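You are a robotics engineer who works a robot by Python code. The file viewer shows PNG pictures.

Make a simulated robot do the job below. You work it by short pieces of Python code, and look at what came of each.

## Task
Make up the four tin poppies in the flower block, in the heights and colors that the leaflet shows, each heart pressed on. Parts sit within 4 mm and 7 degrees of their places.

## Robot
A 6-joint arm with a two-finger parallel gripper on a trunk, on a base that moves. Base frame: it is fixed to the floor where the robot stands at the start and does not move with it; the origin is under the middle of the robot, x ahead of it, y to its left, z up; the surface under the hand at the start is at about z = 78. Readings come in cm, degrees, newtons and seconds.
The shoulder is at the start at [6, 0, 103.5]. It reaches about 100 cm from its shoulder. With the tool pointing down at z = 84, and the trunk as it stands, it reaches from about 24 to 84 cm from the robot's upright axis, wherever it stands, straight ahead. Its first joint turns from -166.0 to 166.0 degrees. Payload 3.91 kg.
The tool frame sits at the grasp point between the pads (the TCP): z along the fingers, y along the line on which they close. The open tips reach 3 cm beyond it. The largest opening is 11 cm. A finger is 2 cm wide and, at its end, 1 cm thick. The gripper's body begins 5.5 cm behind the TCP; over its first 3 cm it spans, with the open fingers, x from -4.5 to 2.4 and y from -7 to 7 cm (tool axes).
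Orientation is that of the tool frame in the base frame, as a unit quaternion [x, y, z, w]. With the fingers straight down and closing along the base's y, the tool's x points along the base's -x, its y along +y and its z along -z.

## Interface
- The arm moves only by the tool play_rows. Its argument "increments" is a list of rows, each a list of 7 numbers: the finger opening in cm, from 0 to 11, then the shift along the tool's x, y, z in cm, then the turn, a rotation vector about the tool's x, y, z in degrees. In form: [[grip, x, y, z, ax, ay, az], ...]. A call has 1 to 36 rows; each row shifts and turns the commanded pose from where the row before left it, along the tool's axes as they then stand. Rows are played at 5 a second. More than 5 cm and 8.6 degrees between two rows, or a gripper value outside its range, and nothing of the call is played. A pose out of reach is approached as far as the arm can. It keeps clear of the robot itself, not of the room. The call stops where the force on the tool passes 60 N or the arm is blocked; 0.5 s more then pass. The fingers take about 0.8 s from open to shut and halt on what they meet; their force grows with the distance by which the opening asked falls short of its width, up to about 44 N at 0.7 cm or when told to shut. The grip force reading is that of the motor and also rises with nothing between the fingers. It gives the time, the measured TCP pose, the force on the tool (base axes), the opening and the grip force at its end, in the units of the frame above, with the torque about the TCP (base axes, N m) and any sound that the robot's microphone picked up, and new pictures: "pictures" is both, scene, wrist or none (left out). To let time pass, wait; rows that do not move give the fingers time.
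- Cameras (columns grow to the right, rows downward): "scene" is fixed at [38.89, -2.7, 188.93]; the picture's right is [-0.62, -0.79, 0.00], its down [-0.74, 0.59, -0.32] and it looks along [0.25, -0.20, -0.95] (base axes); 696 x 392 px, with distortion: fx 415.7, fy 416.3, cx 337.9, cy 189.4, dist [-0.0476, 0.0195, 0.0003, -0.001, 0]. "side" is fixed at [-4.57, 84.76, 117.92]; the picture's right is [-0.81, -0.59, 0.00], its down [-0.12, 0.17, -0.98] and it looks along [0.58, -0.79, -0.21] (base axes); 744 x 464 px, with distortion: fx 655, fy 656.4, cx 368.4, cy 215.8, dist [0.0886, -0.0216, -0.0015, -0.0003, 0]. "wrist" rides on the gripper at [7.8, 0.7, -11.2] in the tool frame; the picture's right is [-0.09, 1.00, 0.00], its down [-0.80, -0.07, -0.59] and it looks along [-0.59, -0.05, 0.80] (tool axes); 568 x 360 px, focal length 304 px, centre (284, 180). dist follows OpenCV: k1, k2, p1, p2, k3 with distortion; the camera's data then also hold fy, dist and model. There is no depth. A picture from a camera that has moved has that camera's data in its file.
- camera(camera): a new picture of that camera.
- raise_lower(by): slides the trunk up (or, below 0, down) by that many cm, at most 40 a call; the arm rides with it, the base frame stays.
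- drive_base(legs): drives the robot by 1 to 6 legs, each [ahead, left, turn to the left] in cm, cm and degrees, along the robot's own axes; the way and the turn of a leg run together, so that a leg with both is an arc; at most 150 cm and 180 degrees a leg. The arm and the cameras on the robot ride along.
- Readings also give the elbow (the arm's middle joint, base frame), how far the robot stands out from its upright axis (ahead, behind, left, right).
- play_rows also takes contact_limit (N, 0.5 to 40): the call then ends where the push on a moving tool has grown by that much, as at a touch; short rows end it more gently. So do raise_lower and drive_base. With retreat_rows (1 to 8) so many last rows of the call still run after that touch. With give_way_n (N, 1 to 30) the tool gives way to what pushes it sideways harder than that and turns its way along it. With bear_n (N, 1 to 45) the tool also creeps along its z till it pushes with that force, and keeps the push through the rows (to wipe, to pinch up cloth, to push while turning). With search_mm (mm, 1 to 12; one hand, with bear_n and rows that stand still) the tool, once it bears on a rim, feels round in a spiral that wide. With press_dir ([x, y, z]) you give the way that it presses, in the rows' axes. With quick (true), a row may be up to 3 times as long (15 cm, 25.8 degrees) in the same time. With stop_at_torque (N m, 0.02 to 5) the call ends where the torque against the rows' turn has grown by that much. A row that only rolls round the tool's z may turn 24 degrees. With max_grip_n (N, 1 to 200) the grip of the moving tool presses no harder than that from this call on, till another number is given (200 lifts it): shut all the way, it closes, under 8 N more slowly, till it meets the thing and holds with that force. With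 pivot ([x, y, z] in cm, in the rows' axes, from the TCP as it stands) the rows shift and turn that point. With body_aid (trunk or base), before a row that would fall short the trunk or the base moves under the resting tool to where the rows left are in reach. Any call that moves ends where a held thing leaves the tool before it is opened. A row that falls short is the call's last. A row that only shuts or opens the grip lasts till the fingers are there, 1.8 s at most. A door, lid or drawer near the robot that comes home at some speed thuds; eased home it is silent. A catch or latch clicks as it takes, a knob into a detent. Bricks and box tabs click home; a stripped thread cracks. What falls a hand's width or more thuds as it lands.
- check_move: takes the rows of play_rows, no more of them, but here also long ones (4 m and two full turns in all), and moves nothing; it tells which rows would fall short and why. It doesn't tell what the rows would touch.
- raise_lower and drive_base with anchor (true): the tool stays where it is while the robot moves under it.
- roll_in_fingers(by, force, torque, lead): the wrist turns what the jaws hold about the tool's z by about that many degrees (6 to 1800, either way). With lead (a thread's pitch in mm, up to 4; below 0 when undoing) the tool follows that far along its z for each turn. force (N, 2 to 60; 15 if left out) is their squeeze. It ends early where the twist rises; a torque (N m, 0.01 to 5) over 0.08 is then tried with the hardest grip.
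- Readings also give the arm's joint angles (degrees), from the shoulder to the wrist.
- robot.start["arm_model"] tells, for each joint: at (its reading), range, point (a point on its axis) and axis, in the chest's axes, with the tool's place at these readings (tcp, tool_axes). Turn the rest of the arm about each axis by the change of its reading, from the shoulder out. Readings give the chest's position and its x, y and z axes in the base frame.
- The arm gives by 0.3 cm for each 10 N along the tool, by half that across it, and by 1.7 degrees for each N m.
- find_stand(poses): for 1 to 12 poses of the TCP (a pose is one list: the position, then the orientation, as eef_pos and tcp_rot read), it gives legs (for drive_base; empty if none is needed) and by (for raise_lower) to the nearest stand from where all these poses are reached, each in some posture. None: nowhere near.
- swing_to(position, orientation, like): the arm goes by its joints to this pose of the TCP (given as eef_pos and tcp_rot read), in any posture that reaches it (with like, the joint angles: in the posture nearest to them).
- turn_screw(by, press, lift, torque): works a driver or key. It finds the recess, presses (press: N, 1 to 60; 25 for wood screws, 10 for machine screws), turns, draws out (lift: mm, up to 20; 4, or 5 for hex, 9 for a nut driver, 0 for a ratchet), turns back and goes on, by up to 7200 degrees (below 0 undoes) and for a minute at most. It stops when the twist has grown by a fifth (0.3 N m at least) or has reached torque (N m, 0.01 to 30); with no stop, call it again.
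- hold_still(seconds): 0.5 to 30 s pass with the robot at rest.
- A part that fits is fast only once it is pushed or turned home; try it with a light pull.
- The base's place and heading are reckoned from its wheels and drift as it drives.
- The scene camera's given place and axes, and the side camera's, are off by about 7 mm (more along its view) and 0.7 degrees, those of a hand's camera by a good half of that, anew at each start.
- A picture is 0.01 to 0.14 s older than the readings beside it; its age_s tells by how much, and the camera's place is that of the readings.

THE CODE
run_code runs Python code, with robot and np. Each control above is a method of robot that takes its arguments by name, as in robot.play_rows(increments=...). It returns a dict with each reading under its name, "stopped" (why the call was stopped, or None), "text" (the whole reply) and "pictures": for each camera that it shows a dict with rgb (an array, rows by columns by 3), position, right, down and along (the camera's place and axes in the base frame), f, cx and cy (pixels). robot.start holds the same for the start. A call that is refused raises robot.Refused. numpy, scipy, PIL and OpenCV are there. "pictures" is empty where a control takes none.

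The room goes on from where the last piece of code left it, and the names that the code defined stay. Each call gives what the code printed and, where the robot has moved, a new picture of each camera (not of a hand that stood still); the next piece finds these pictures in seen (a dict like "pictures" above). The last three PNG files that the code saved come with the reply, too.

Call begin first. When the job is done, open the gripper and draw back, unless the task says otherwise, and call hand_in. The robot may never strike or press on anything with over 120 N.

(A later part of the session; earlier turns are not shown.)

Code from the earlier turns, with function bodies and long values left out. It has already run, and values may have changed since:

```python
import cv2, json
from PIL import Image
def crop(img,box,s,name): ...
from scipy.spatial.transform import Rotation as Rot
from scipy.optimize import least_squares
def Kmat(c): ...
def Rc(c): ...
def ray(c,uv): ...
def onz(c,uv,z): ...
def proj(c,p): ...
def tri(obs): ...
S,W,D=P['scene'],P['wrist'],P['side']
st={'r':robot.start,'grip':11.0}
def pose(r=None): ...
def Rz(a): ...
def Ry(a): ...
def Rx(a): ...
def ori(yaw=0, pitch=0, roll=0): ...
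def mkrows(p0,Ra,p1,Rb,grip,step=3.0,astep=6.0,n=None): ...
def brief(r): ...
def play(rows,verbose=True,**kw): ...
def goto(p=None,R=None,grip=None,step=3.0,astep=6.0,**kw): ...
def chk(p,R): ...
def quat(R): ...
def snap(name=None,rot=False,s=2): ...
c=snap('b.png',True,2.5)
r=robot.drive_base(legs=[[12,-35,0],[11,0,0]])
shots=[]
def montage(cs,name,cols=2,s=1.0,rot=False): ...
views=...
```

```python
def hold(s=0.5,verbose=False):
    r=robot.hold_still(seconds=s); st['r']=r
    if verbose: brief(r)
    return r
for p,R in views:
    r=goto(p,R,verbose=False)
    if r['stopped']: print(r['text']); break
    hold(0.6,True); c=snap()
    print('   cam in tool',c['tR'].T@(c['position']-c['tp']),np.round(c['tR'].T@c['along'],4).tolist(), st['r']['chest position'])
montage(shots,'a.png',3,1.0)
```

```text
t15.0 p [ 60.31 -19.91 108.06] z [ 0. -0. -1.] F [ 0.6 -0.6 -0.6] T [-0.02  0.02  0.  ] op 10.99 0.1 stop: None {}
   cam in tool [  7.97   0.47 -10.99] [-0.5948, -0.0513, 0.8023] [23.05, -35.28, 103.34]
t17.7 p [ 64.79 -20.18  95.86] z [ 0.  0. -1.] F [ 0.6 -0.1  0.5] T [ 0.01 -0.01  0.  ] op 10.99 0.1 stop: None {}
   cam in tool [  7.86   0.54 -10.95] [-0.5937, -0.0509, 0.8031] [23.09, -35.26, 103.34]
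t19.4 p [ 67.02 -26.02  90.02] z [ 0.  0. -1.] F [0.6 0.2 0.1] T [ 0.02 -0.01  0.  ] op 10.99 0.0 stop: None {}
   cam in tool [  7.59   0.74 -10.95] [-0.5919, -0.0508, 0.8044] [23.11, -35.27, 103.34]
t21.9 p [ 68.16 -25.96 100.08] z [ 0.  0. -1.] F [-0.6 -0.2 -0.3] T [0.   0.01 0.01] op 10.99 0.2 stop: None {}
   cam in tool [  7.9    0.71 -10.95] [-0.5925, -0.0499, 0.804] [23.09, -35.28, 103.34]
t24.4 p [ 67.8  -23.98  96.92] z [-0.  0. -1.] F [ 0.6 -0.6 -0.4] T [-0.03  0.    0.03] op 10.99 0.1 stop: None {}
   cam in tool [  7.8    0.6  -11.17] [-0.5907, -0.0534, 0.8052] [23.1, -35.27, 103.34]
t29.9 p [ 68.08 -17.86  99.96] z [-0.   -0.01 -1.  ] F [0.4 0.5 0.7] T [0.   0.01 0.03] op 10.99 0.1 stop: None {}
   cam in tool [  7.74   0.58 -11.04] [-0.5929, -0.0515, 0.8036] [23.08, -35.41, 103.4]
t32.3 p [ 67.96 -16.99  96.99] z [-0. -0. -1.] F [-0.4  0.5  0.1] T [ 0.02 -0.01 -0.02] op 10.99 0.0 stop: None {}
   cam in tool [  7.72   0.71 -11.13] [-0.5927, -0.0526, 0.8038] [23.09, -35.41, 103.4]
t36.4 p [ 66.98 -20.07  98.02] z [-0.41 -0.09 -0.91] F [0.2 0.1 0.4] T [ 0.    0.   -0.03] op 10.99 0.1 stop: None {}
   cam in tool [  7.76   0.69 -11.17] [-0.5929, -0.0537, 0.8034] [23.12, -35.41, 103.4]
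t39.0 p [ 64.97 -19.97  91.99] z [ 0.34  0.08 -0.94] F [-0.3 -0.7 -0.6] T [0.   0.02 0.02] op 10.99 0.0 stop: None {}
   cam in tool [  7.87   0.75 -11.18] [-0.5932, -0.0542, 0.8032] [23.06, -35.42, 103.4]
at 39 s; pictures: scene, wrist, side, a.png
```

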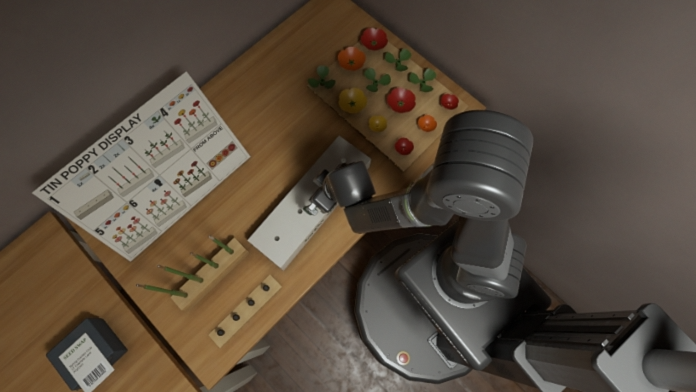

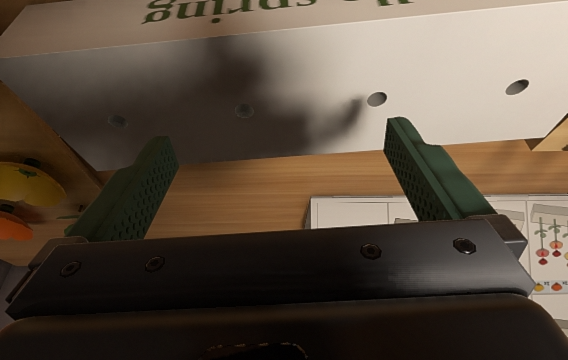

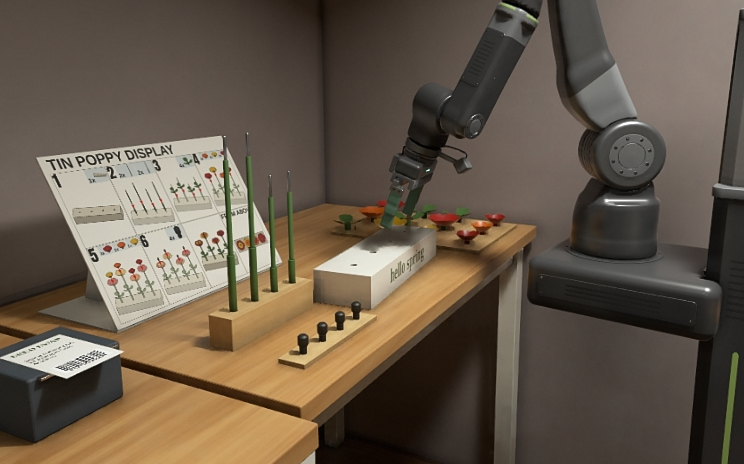

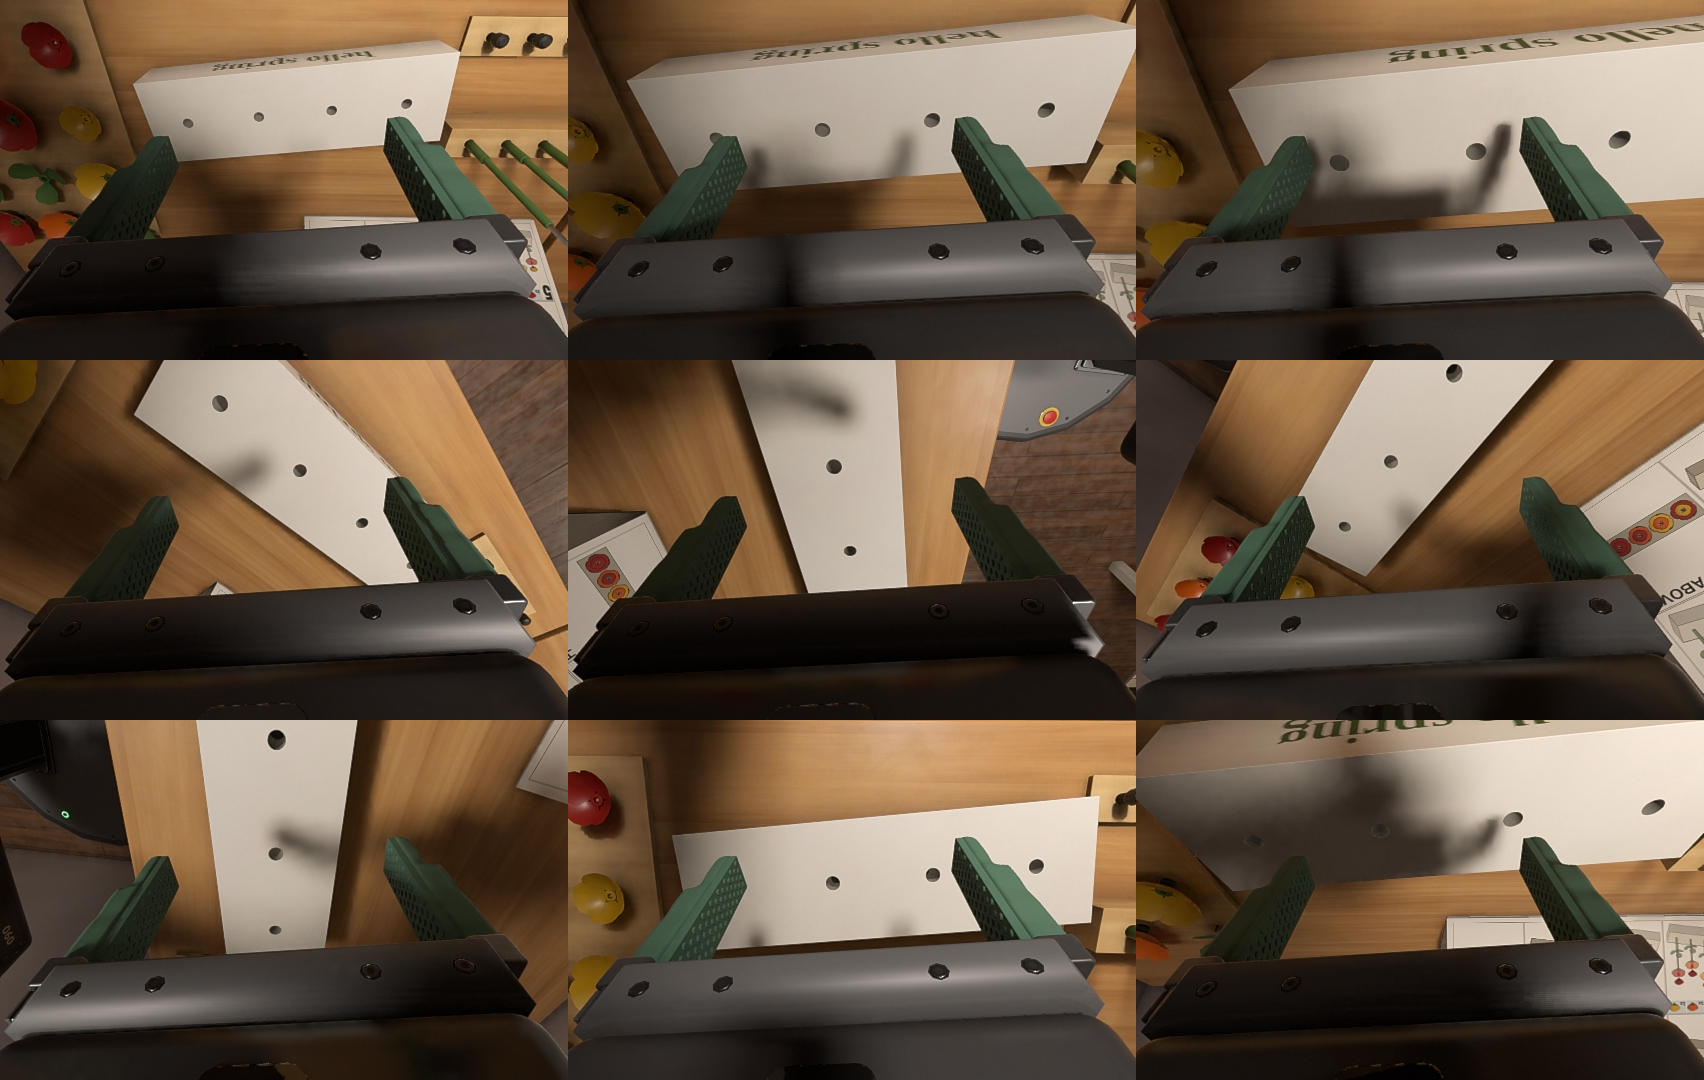

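```python
man={0:{0:(406,104),1:(331,110),2:(259,117),3:(188,123)},1:{0:(478,110),1:(364,120),2:(254,130)},2:{1:(483,139),2:(340,151),3:(203,163)},
3:{3:(220,43),2:(300,110),1:(362,163)},4:{1:(266,106),0:(282,191)},5:{1:(318,13),2:(255,101),3:(208,166)},6:{1:(276,20),2:(276,134),3:(275,210)},
7:{0:(468,146),1:(365,155),2:(265,163)},8:{0:(517,87),1:(377,99)}}
from scipy.ndimage import map_coordinates, gaussian_filter
def edgefit(img,uv,rmax=15,rmin=2.5,pol=1,n=48,it=2):
    g=gaussian_filter(img.astype(float).mean(2) if img.ndim==3 else img.astype(float),0.6); uv=np.array(uv,float)
    for _ in range(it):
        pts=[]
        for a in np.linspace(0,2*np.pi,n,endpoint=False):
            rs=np.arange(rmin,rmax,0.1); d=np.array([np.cos(a),np.sin(a)])
            v=map_coordinates(g,[uv[1]+rs*d[1],uv[0]+rs*d[0]],order=3,mode='nearest')
            k=np.argmax(pol*np.gradient(v)); pts.append(uv+rs[k]*d)
        pts=np.array(pts,np.float32); keep=np.ones(n,bool)
        for j in range(4):
            e=cv2.fitEllipse(pts[keep]); A=Rz(e[2])[:2,:2]; q=(pts-e[0])@A/(np.array(e[1])/2); res=np.abs(np.linalg.norm(q,axis=1)-1)
            keep=res<=np.percentile(res,75)
        uv=np.array(e[0])
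    return uv,e
obs=[]
for i,d in man.items():
    for h,uv in d.items():
        u,e=edgefit(shots[i]['rgb'],uv); obs.append((i,h,u)); print(i,h,u,np.array(e[1]))
c0=robot.start['pictures']['wrist']
tc0=np.array([7.8,0.66,-11.15]); Rc0=np.mean([c['tR'].T@Rc(c) for c in shots],0); U_,_,V_=np.linalg.svd(Rc0); Rc0=U_@V_
def mkcam(c,x,mode):
    if mode=='tcp': Rw=c['tR']@Rc0; pw=c['tp']+c['tR']@tc0
    else: Rw=Rc(c); pw=np.array(c['position'])
    R=Rw@Rot.from_rotvec(x[3:6],degrees=True).as_matrix(); p=pw+Rw@x[:3]
    return dict(position=p,right=R[:,0],down=R[:,1],along=R[:,2],f=c['f']+x[6],cx=c['cx']-0.5,cy=c['cy']-0.5,rgb=c['rgb'])
H0=np.array([[64.7,-4.3,83],[67,-13.3,83],[69.3,-22.3,83],[71.6,-31.3,83]])
for mode in('tcp','cam'):
    def f(x):
        H=x[7:].reshape(4,3); return np.concatenate([proj(mkcam(shots[i],x,mode),H[h])-u for i,h,u in obs]+[x[:3]/0.5*0.3,x[3:6]/0.5*0.3,[x[6]*1.0]])
    s=least_squares(f,np.r_[np.zeros(7),H0.ravel()]); print(mode,s.x[:7],np.sqrt(np.mean(s.fun[:-7]**2))); print(s.x[7:].reshape(4,3)); print(s.fun[:-7].reshape(-1,2).T)
```

```text
0 0 [406.12 103.43] [ 8.8  11.57]
0 1 [331.22 110.09] [ 9.18 10.52]
0 2 [258.39 116.55] [ 9.36 10.24]
0 3 [187.68 122.85] [ 8.61 10.72]
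1 0 [477.69 109.71] [12.41 18.87]
1 1 [363.53 119.79] [13.52 16.54]
1 2 [254.12 129.46] [13.69 15.6 ]
2 1 [483.11 139.22] [15.13 23.74]
2 2 [339.52 151.11] [16.62 20.33]
2 3 [202.98 162.5 ] [15.77 20.38]
3 3 [219.54  43.12] [15.01 17.11]
3 2 [299.36 110.24] [12.47 13.5 ]
3 1 [361.59 162.55] [ 9.47 12.25]
4 1 [265.56 106.25] [14.36 15.42]
4 0 [281.63 190.46] [ 9.8  12.25]
5 1 [317.86  12.77] [16.18 18.49]
5 2 [254.56 101.33] [12.78 14.08]
5 3 [208.39 166.25] [ 9.48 12.25]
6 1 [276.17  19.5 ] [17.98 20.04]
6 2 [275.37 133.56] [12.7  14.38]
6 3 [274.82 209.64] [ 8.65 11.9 ]
7 0 [467.9  146.04] [13.65 15.48]
7 1 [364.47 154.54] [13.78 14.57]
7 2 [264.41 162.8 ] [13.62 14.04]
8 0 [516.75  86.78] [11.7  25.37]
8 1 [376.58  98.78] [13.45 20.43]
tcp [ 0.92  1.    0.85 -1.34 -1.51 -4.56 -4.25] 11.497845117763479
[[ 65.96  -4.27  82.61]
 [ 67.49 -14.25  84.93]
 [ 69.37 -21.99  87.02]
 [ 71.37 -29.71  87.76]]
[[  3.76  -1.89   2.54   5.08  -3.35  -7.91  -3.37  -8.64   2.14  -2.66   4.75   2.62  -3.88  10.82  -1.27   7.88   5.79   3.15  18.7    9.48   4.91
   -4.48  -9.27  -5.85  -7.72 -13.16]
 [ -3.76  -7.9   -5.63  -7.07  -1.55  -6.98  -2.44   2.53  11.11   9.36  -8.43  -7.32 -14.94  57.8   31.06  -2.44  -4.26  -5.4   -3.67  -0.53   2.03
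    7.33  -7.02 -11.48 -10.58  -6.58]]
cam [ 0.53  0.72  1.15 -1.69 -0.86 -4.29 -3.69] 11.413179428063016
[[ 66.    -4.44  82.45]
 [ 67.51 -14.43  84.76]
 [ 69.34 -22.12  86.79]
 [ 71.29 -29.68  87.53]]
[[  3.7   -2.11   2.43   5.41  -2.11  -7.05  -2.91  -7.18   2.6   -3.45   4.18   1.59  -5.32  12.51  -0.59   8.13   5.44   2.87  19.08   9.29   4.54
   -5.13  -9.91  -6.07  -8.23 -13.89]
 [ -3.45  -7.67  -5.81  -7.31  -0.52  -5.77  -1.54   1.71  10.2    9.24  -7.46  -7.17 -14.74  57.05  30.85  -2.57  -4.45  -5.97  -2.99  -0.2    1.2
    6.74  -7.16 -11.54 -10.95  -6.81]]
at 39 s; pictures: none, as the robot has not moved
```

```python
obs=[(i,h+1 if i==4 else h,u) for i,h,u in obs]
sol={}
for mode in('tcp','cam'):
    def f(x):
        H=x[7:].reshape(4,3); return np.concatenate([proj(mkcam(shots[i],x,mode),H[h])-u for i,h,u in obs]+[x[:3]/0.5*0.3,x[3:6]/0.5*0.3,[x[6]*1.0]])
    s=least_squares(f,np.r_[np.zeros(7),H0.ravel()]); print(mode,s.x[:7],np.sqrt(np.mean(s.fun[:-7]**2))); print(s.x[7:].reshape(4,3)); print(s.fun[:-7].reshape(-1,2).T); sol[mode]=s.x
for (p,R),c in zip(views,shots): print(c['tp']-p, c['position']-c['tR']@tc0-p, Rot.from_matrix(c['tR']@R.T).as_rotvec(degrees=True), Rot.from_matrix(Rc(c)@Rc0.T@R.T).as_rotvec(degrees=True))
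```

```text
tcp [ 0.35  0.08 -0.15  0.36  0.13 -0.41 -0.43] 0.45417637405429917
[[ 64.4   -4.1   84.22]
 [ 66.6  -12.87  84.21]
 [ 68.79 -21.69  84.19]
 [ 71.04 -30.53  84.12]]
[[ 0.03 -0.21 -0.48 -0.76  1.06  0.99  0.72 -0.49 -0.07  0.51  0.48  0.95  1.12 -0.87 -0.59 -0.09 -0.03  0.21 -0.32 -0.11  0.51 -0.32 -0.18 -0.47
  -0.66 -0.68]
 [-0.09  0.02  0.05  0.23 -0.44 -0.34 -0.38  0.41  0.12 -0.05 -0.51 -0.38 -0.04  0.06  0.28  0.12  0.07  0.09 -0.27  0.15  0.33  0.14  0.23  0.21
   0.19 -0.1 ]]
cam [ 0.03 -0.26  0.17 -0.08  0.65 -0.16 -0.07] 0.7063196258236402
[[ 64.45  -4.28  84.02]
 [ 66.64 -13.04  84.02]
 [ 68.8  -21.77  83.99]
 [ 70.94 -30.45  84.  ]]
[[ 0.24 -0.14 -0.3  -0.3   2.51  1.94  1.32  0.58  0.02 -0.48 -0.29 -0.43 -0.34  1.04  0.71  0.29 -0.1  -0.32 -0.02 -0.17 -0.27 -1.18 -0.87 -0.63
  -1.32 -1.52]
 [ 0.02  0.11 -0.02 -0.1   0.49  0.8   0.75 -0.3  -0.18  0.08  0.83  0.3   0.15 -0.67 -0.55 -0.24 -0.22 -0.56  0.    0.03 -0.48 -0.41  0.19  0.51
  -0.28 -0.27]]
[0.31 0.09 0.06] [ 0.18 -0.14 -0.1 ] [-0.23 -0.03 -0.03] [-0.25 -0.16  0.11]
[-0.21 -0.18 -0.14] [-0.24 -0.31 -0.34] [ 0.01 -0.11 -0.03] [ 0.05 -0.17  0.04]
[ 0.02 -0.02  0.02] [ 0.21  0.11 -0.18] [ 0.13 -0.1   0.1 ] [ 0.19 -0.02  0.11]
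[0.16 0.04 0.08] [ 0.07 -0.02 -0.12] [ 0.16 -0.04 -0.41] [ 0.24  0.14 -0.47]
[-0.2   0.02 -0.08] [-0.14  0.03 -0.06] [0.15 0.18 0.23] [0.02 0.04 0.24]
[ 0.08  0.14 -0.04] [ 0.08  0.04 -0.15] [-0.44  0.14  0.09] [-0.4   0.11  0.08]
[-0.04  0.01 -0.01] [ 0.04 -0.05 -0.03] [-0.09  0.07 -0.21] [-0.1   0.11 -0.2 ]
[-0.02 -0.07  0.02] [ 0.01 -0.03  0.02] [0.19 0.13 0.13] [0.12 0.1  0.02]
[-0.03  0.03 -0.01] [-0.12  0.1  -0.01] [-0.09 -0.3   0.27] [-0.19 -0.36  0.19]
at 39 s; pictures: none, as the robot has not moved
```

```python
X=sol['tcp'][:7].copy(); HOLE=sol['tcp'][7:].reshape(4,3).copy()
calshots=list(shots); calobs=list(obs)
def cam(c): return mkcam(c,X,'tcp')
cmd={}
def sync(): cmd['p'],cmd['R']=pose()
sync()
def go(p=None,R=None,grip=None,step=3.0,astep=6.0,verbose=True,n=None,extra=0,**kw):
    p0,Ra=cmd['p'],cmd['R']
    p=p0 if p is None else np.array(p,float); R=Ra if R is None else R
    g=st['grip'] if grip is None else grip
    r=play(mkrows(p0,Ra,p,R,g,step,astep,n)+[[g,0,0,0,0,0,0]]*extra,verbose=False,**kw)
    cmd['p'],cmd['R']=p.copy(),R.copy()
    if r['stopped']: sync()
    if verbose or r['stopped']:
        brief(r); print('     err',pose()[0]-p,Rot.from_matrix(pose()[1]@R.T).as_rotvec(degrees=True))
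    return r
def look(name=None,rot=False,s=2):
    hold(0.5); c=snap(name,rot,s); c['cp'],c['cR']=cmd['p'].copy(),cmd['R'].copy(); return c
go([63,-18,106],ori(13,0,0))
SV=[]
go([66,-5,103],ori(80,10,0)); SV.append(look())
go([62,-5,118],ori(45,0,0))
go([62,12,118],ori(7,0,0)); SV.append(look())
go([66,8,116],ori(50,0,0)); SV.append(look())
go([68,14,116],ori(7,0,0)); SV.append(look())
montage(SV,'a.png',2,1.5)
```

```text
t41.2 p [ 63.1  -17.96 105.88] z [ 0.  0. -1.] F [ 0.  -0.3  0.4] T [-0.01  0.    0.  ] op 10.99 0.1 stop: None {}
     err [ 0.1   0.04 -0.12] [ 0.14 -0.21 -0.14]
t44.6 p [ 66.2   -5.29 103.09] z [ 0.03  0.17 -0.98] F [ 0.3 -0.2  0.6] T [-0.02  0.02  0.  ] op 10.99 0.0 stop: None {}
     err [ 0.2  -0.29  0.09] [ 0.11  0.08 -0.34]
t47.1 p [ 62.13  -5.14 118.18] z [-0.    0.01 -1.  ] F [ 0.2 -0.1 -0.3] T [0.   0.01 0.02] op 10.99 0.1 stop: None {}
     err [ 0.13 -0.14  0.18] [ 0.36  0.03 -0.08]
t49.0 p [ 62.19  11.64 118.19] z [ 0. -0. -1.] F [ 0.9  0.2 -0.1] T [-0.02  0.   -0.03] op 10.99 0.1 stop: None {}
     err [ 0.19 -0.36  0.19] [-0.11 -0.12 -0.35]
t51.5 p [ 66.27   7.86 115.88] z [-0.01  0.   -1.  ] F [ 0.  -0.5  0.4] T [0.03 0.05 0.  ] op 10.99 0.0 stop: None {}
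     err [ 0.27 -0.14 -0.12] [ 0.11  0.3  -0.2 ]
t54.0 p [ 68.21  13.8  115.9 ] z [ 0. -0. -1.] F [ 0.3 -0.6  0. ] T [ 0.02  0.02 -0.03] op 10.99 0.0 stop: None {}
     err [ 0.21 -0.2  -0.1 ] [-0.11 -0.12 -0.46]
at 54 s; pictures: scene, wrist, side, a.png
```

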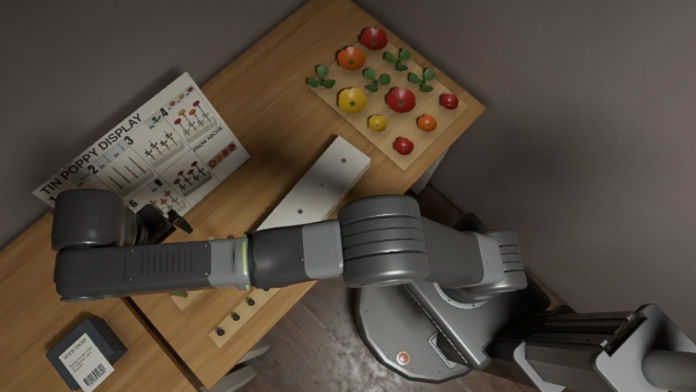

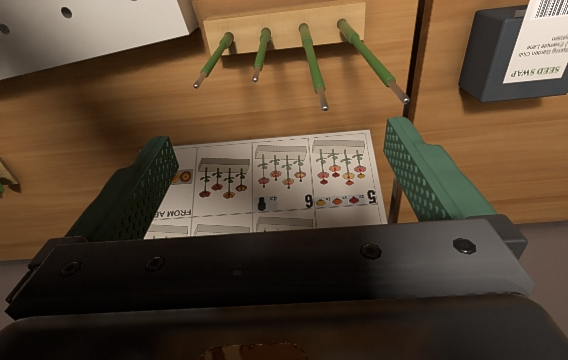

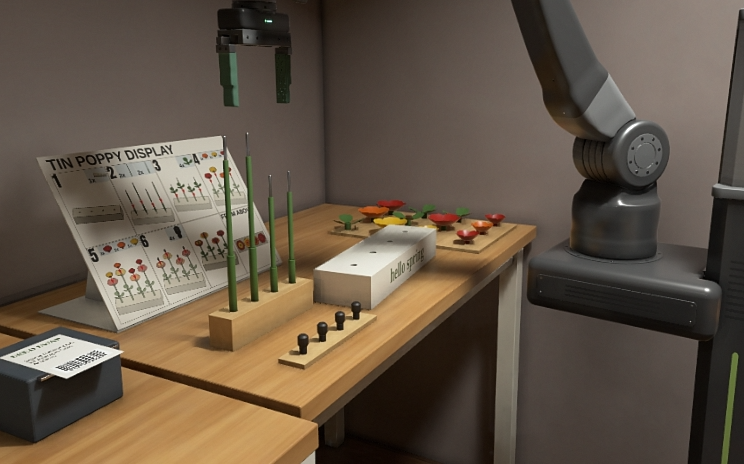

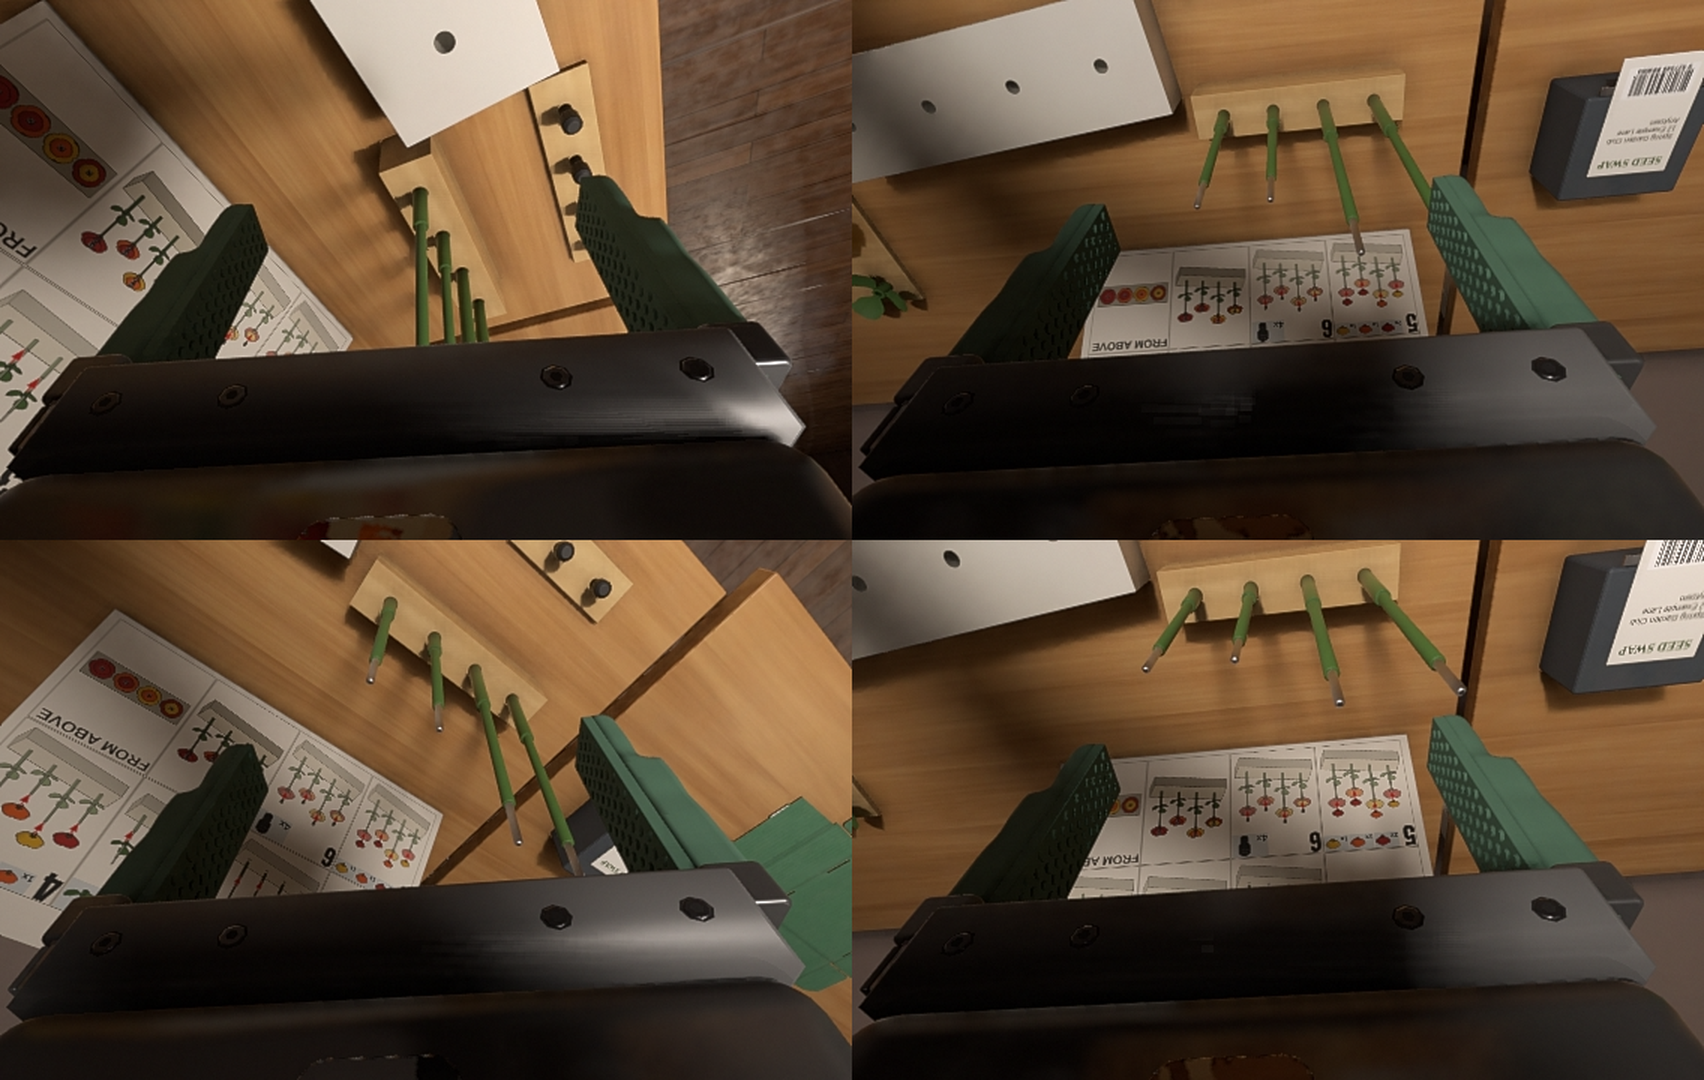

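```python
def m2(uv,k,s=1.5,cols=2): # montage px -> image px
    return np.array([(uv[0]+.5)/s-.5-568*(k%cols),(uv[1]+.5)/s-.5-360*(k//cols)])
tips={0:{1:(1197,206),2:(370.5,681),3:(1145,668)},1:{1:(1270,199),2:(439,728),3:(1234,659)},2:{1:(1360,252),2:(518.5,842),3:(1339.5,702)},3:{3:(1462,691)}}
sh={0:{1:(1203,185),2:(375,657),3:(1155,649)},1:{1:(1271,177),2:(438,702),3:(1238.5,641)},2:{1:(1353,218),2:(508,804),3:(1332,672)},3:{2:(566,841),3:(1439,661)}}
feet={0:{0:(420,195),1:(1223,116),2:(390,604),3:(1194,595)},1:{0:(443,237),1:(1273,111),2:(434,638),3:(1251,588)},2:{0:(462,272),1:(1323,105),2:(475,670),3:(1307,582)},3:{0:(478,303),1:(1373,100),2:(513,700),3:(1365,575)}}
for nm,T in(('tip',tips),('sh',sh),('foot',feet)):
    for i,d in T.items():
        if len(d)>1: print(nm,i,tri([(cam(SV[k]),m2(uv,k)) for k,uv in d.items()]))
print(onz(cam(SV[3]),m2((1462,691),3),109.3))
crop(SV[3]['rgb'],(170,0,430,130),6,'a.png')
d=robot.camera(camera='side')['pictures']['side']; crop(d['rgb'],(200,120,400,380),5,'b.png')
```

```text
tip 0 (array([ 69.13,   6.89, 102.39]), [array([-1.1, -0.3]), array([0.2, 0.6]), array([0.9, 0.1])])
tip 1 (array([ 68.52,  11.78, 102.15]), [array([-1. , -0.6]), array([-0.1,  0.8]), array([ 0.8, -0. ])])
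tip 2 (array([ 67.83,  16.74, 109.21]), [array([-0.8, -0.7]), array([-0.2,  0.8]), array([ 0.7, -0.2])])
sh 0 (array([69.08,  6.75, 99.08]), [array([-2. , -1.3]), array([-0.2,  2.2]), array([ 1.2, -0.2])])
sh 1 (array([68.54, 11.76, 98.5 ]), [array([-1.3, -1.1]), array([-0.6,  1.9]), array([ 0.7, -0.7])])
sh 2 (array([ 67.86,  16.81, 105.6 ]), [array([-1.1, -0.1]), array([ 0.2, -0. ]), array([1.2, 0.2])])
sh 3 (array([ 67.23,  21.87, 105.24]), [array([-0.1,  0.1]), array([ 0. , -0.2])])
foot 0 (array([69.16,  6.74, 83.42]), [array([ 0.5, -0.1]), array([-0.8, -0.2]), array([-0.2,  0.3]), array([0.9, 0.4])])
foot 1 (array([68.47, 11.75, 83.26]), [array([ 0.3, -0.1]), array([-0.9, -0.6]), array([0.1, 0.6]), array([0.5, 0.7])])
foot 2 (array([67.78, 16.72, 83.14]), [array([ 0.4, -0. ]), array([-0.9, -0.2]), array([-0.2,  0.3]), array([1. , 0.2])])
foot 3 (array([67.08, 21.71, 83.17]), [array([0.6, 0. ]), array([-0.4, -0.3]), array([-0.6, -0.1]), array([0.8, 0.6])])
[ 67.15  21.64 109.3 ]
at 54 s; pictures: a.png, b.png
```

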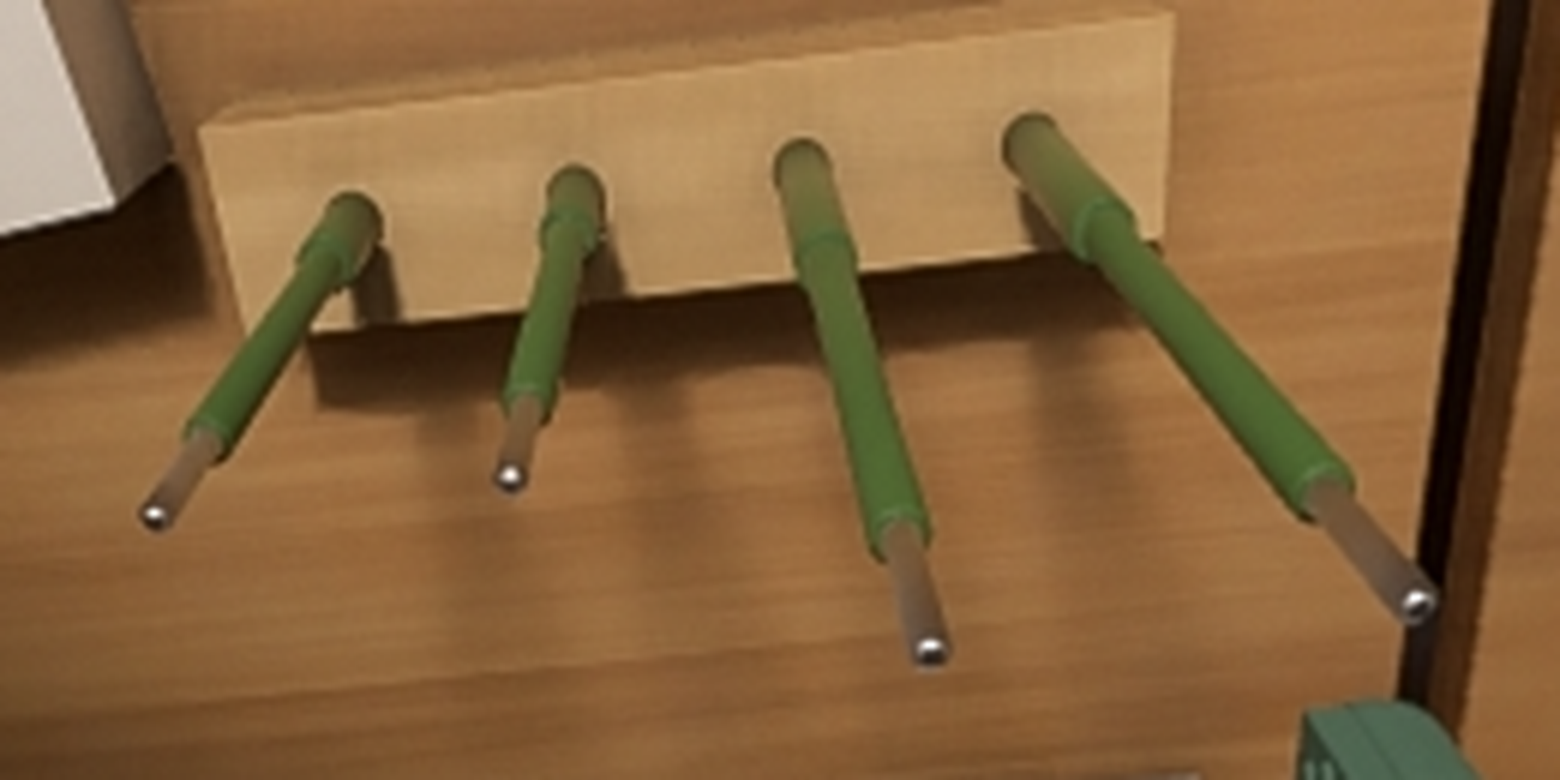

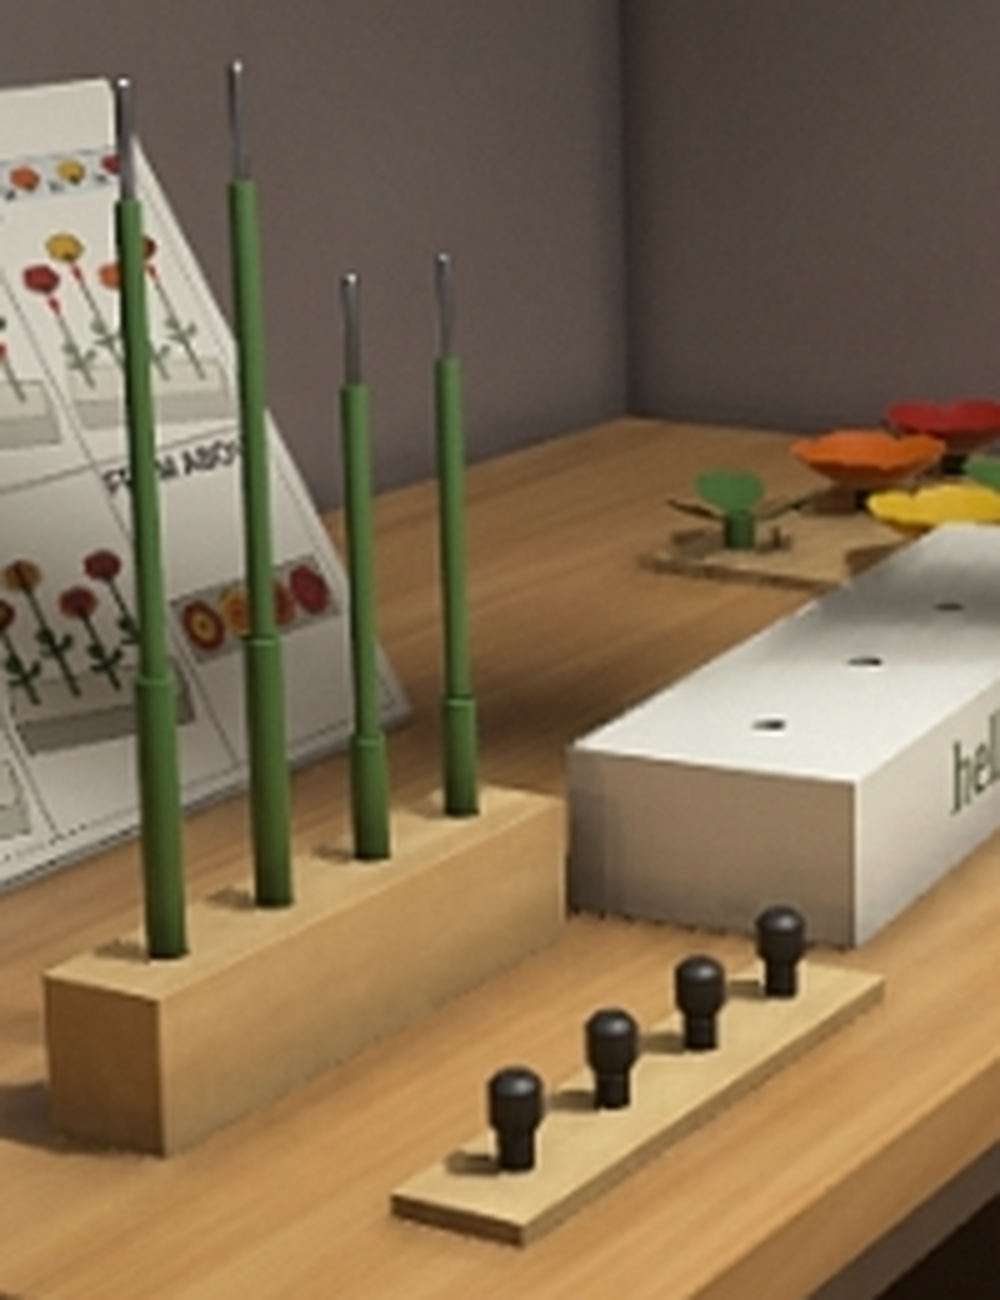

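```python
STEM=np.array([[69.14,6.8,102.5],[68.5,11.77,102.5],[67.82,16.73,109.5],[67.15,21.68,109.5]])
def fine(p,R=None,tol=0.07,it=3,verbose=True,**kw):
    p=np.array(p,float); R=cmd['R'] if R is None else R
    for i in range(it):
        pm,Rm=pose(); e=p-pm; er=Rot.from_matrix(R@Rm.T).as_rotvec(degrees=True)
        if np.abs(e).max()<tol and np.abs(er).max()<0.35: break
        cmd['p'],cmd['R']=pm,Rm
        r=go(p,R,verbose=False,extra=1,**kw)
        if r['stopped']: break
    cmd['p'],cmd['R']=p.copy(),R.copy()
    if verbose: print('fine',i,pose()[0]-p,Rot.from_matrix(pose()[1]@R.T).as_rotvec(degrees=True),'F',st['r']['force'])
def toolcam():
    return mkcam(dict(tp=np.zeros(3),tR=np.eye(3),f=303.5,cx=284.,cy=180.,rgb=None),X,'tcp')
TC=toolcam(); print(TC)
def zoom(c,box,s,name,marks=(),cm=None,grid=0):
    im=Image.fromarray(c['rgb']).crop(box); im=np.array(im.resize((int(im.width*s),int(im.height*s)),Image.BICUBIC))
    for m in marks:
        m=np.array(m,float)
        uv=np.atleast_2d(m if m.shape[-1]==2 else proj(cm or cam(c),m))
        for u in uv:
            q=((u+.5-np.array(box[:2]))*s-.5).round().astype(int)
            if len(uv)>6: cv2.circle(im,tuple(int(a) for a in q),1,(0,255,255),-1)
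            else: cv2.drawMarker(im,tuple(int(a) for a in q),(0,255,255),cv2.MARKER_CROSS,12,1)
    if name: Image.fromarray(im).save(name)
    return im
def unz(q,box,s): return (np.array(q,float)+.5)/s-.5+np.array(box[:2])
def circ(p,r,n=36): a=np.linspace(0,2*np.pi,n,endpoint=False); return np.array(p)+np.c_[r*np.cos(a),r*np.sin(a),0*a]
go(grip=0,extra=4); cclosed=look()
def tw(c,pts): return c['tp']+np.array(pts,float)@c['tR'].T
zoom(cclosed,(200,90,370,250),5,'b.png',[tw(cclosed,[[1,0,3],[1,0,0],[1,1,3],[1,-1,3],[1,0,-3]])])
go([*STEM[3][:2],113.5],ori(8,0,0),grip=3,extra=3); fine([*STEM[3][:2],113.5])
c=look(); zoom(c,(200,0,370,200),5,'a.png',[[STEM[3],[*STEM[3][:2],83.1]]])
for i,h,u in calobs[7:10]+calobs[18:20]:
    _,e=edgefit(calshots[i]['rgb'],u); pts=cv2.ellipse2Poly((0,0),(int(e[1][0]*50),int(e[1][1]*50)),int(round(e[2])),0,360,20)/100+e[0]
    Wp=np.array([onz(cam(calshots[i]),q,84.2) for q in pts[:-1]]); print('hole dia',2*np.linalg.norm(Wp-Wp.mean(0),axis=1).mean())
```

```text
{'position': array([  7.8 ,   1.01, -11.32]), 'right': array([-0.08,  1.  ,  0.  ]), 'down': array([-0.8 , -0.06, -0.59]), 'along': array([-0.59, -0.05,  0.81]), 'f': np.float64(303.06859578436035), 'cx': 283.5, 'cy': 179.5, 'rgb': None}
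t56.4 p [ 68.23  13.84 115.93] z [ 0. -0. -1.] F [-0.5 -0.5  0.3] T [ 0.02  0.04 -0.02] op 0.01 30.8 stop: None {}
     err [ 0.23 -0.16 -0.07] [-0.22 -0.13 -0.35]
t58.5 p [ 67.42  21.68 113.68] z [ 0.  0. -1.] F [ 0.1  0.6 -0.3] T [0.01 0.02 0.  ] op 2.98 0.0 stop: None {}
     err [0.27 0.   0.18] [ 0.02 -0.23 -0.43]
fine 1 [-0.03  0.05 -0.05] [0.21 0.24 0.15] F [0.4, 0.1, 0.2]
hole dia 1.2877155880348798
hole dia 1.3000848717917455
hole dia 1.314858351631816
hole dia 1.2738203701119741
hole dia 1.2664977140248068
at 59 s; pictures: scene, wrist, side, b.png, a.png
```

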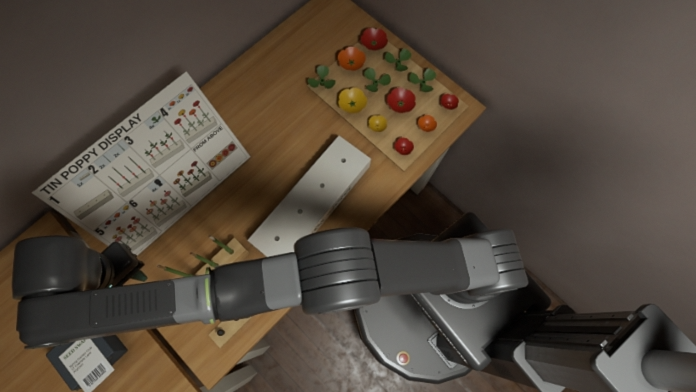

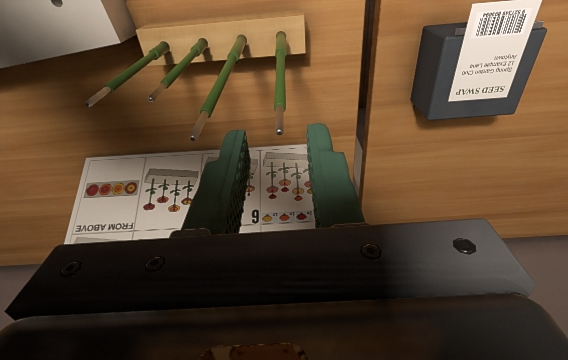

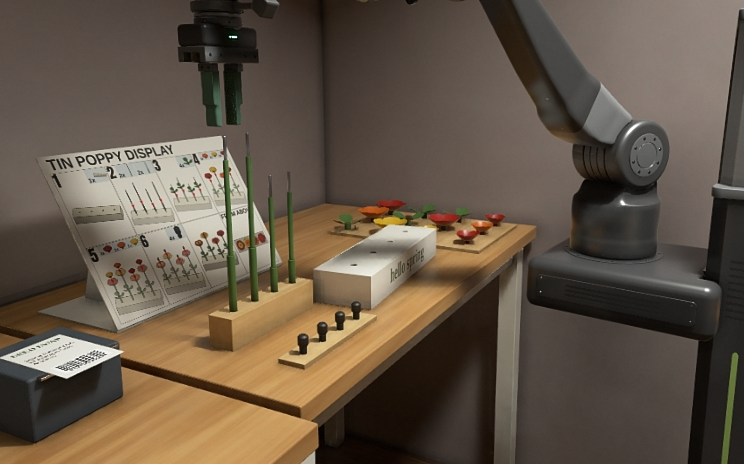

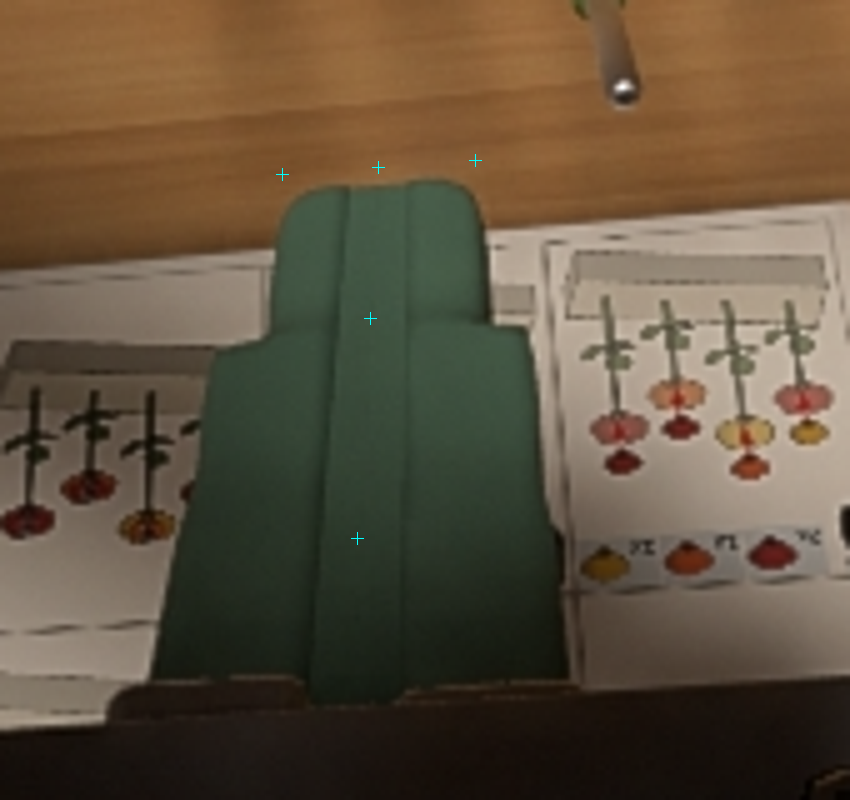

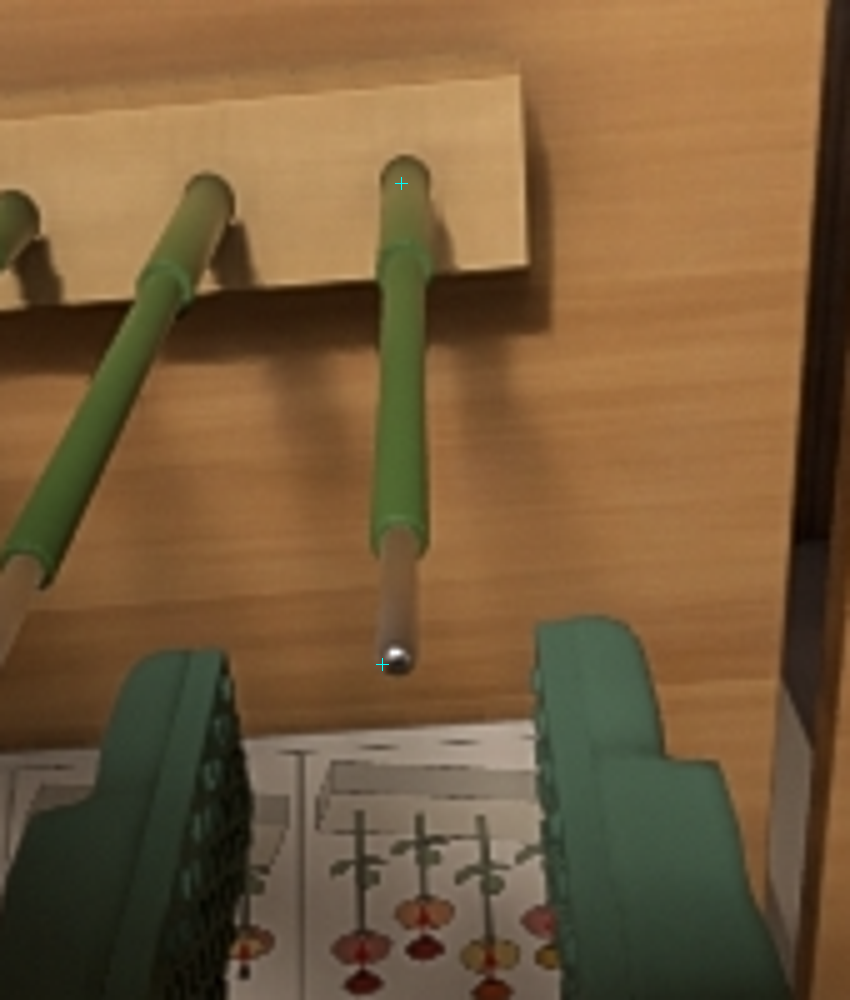

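```python
go([67.15,21.84,105.2],step=1.5,extra=1,contact_limit=5)
c=look(); p,R=pose()
zoom(c,(220,0,340,240),5,'a.png',[tw(c,[[0,0,z] for z in(22.1,14,3,0,-4.2)])])
```

```text
t63.3 p [ 67.1   21.62 105.03] z [-0.  0. -1.] F [-1.1  0.3  0.7] T [0.02 0.   0.01] op 2.98 0.1 stop: None {}
     err [-0.05 -0.22 -0.17] [0.21 0.24 0.15]
at 64 s; pictures: scene, wrist, side, a.png
```

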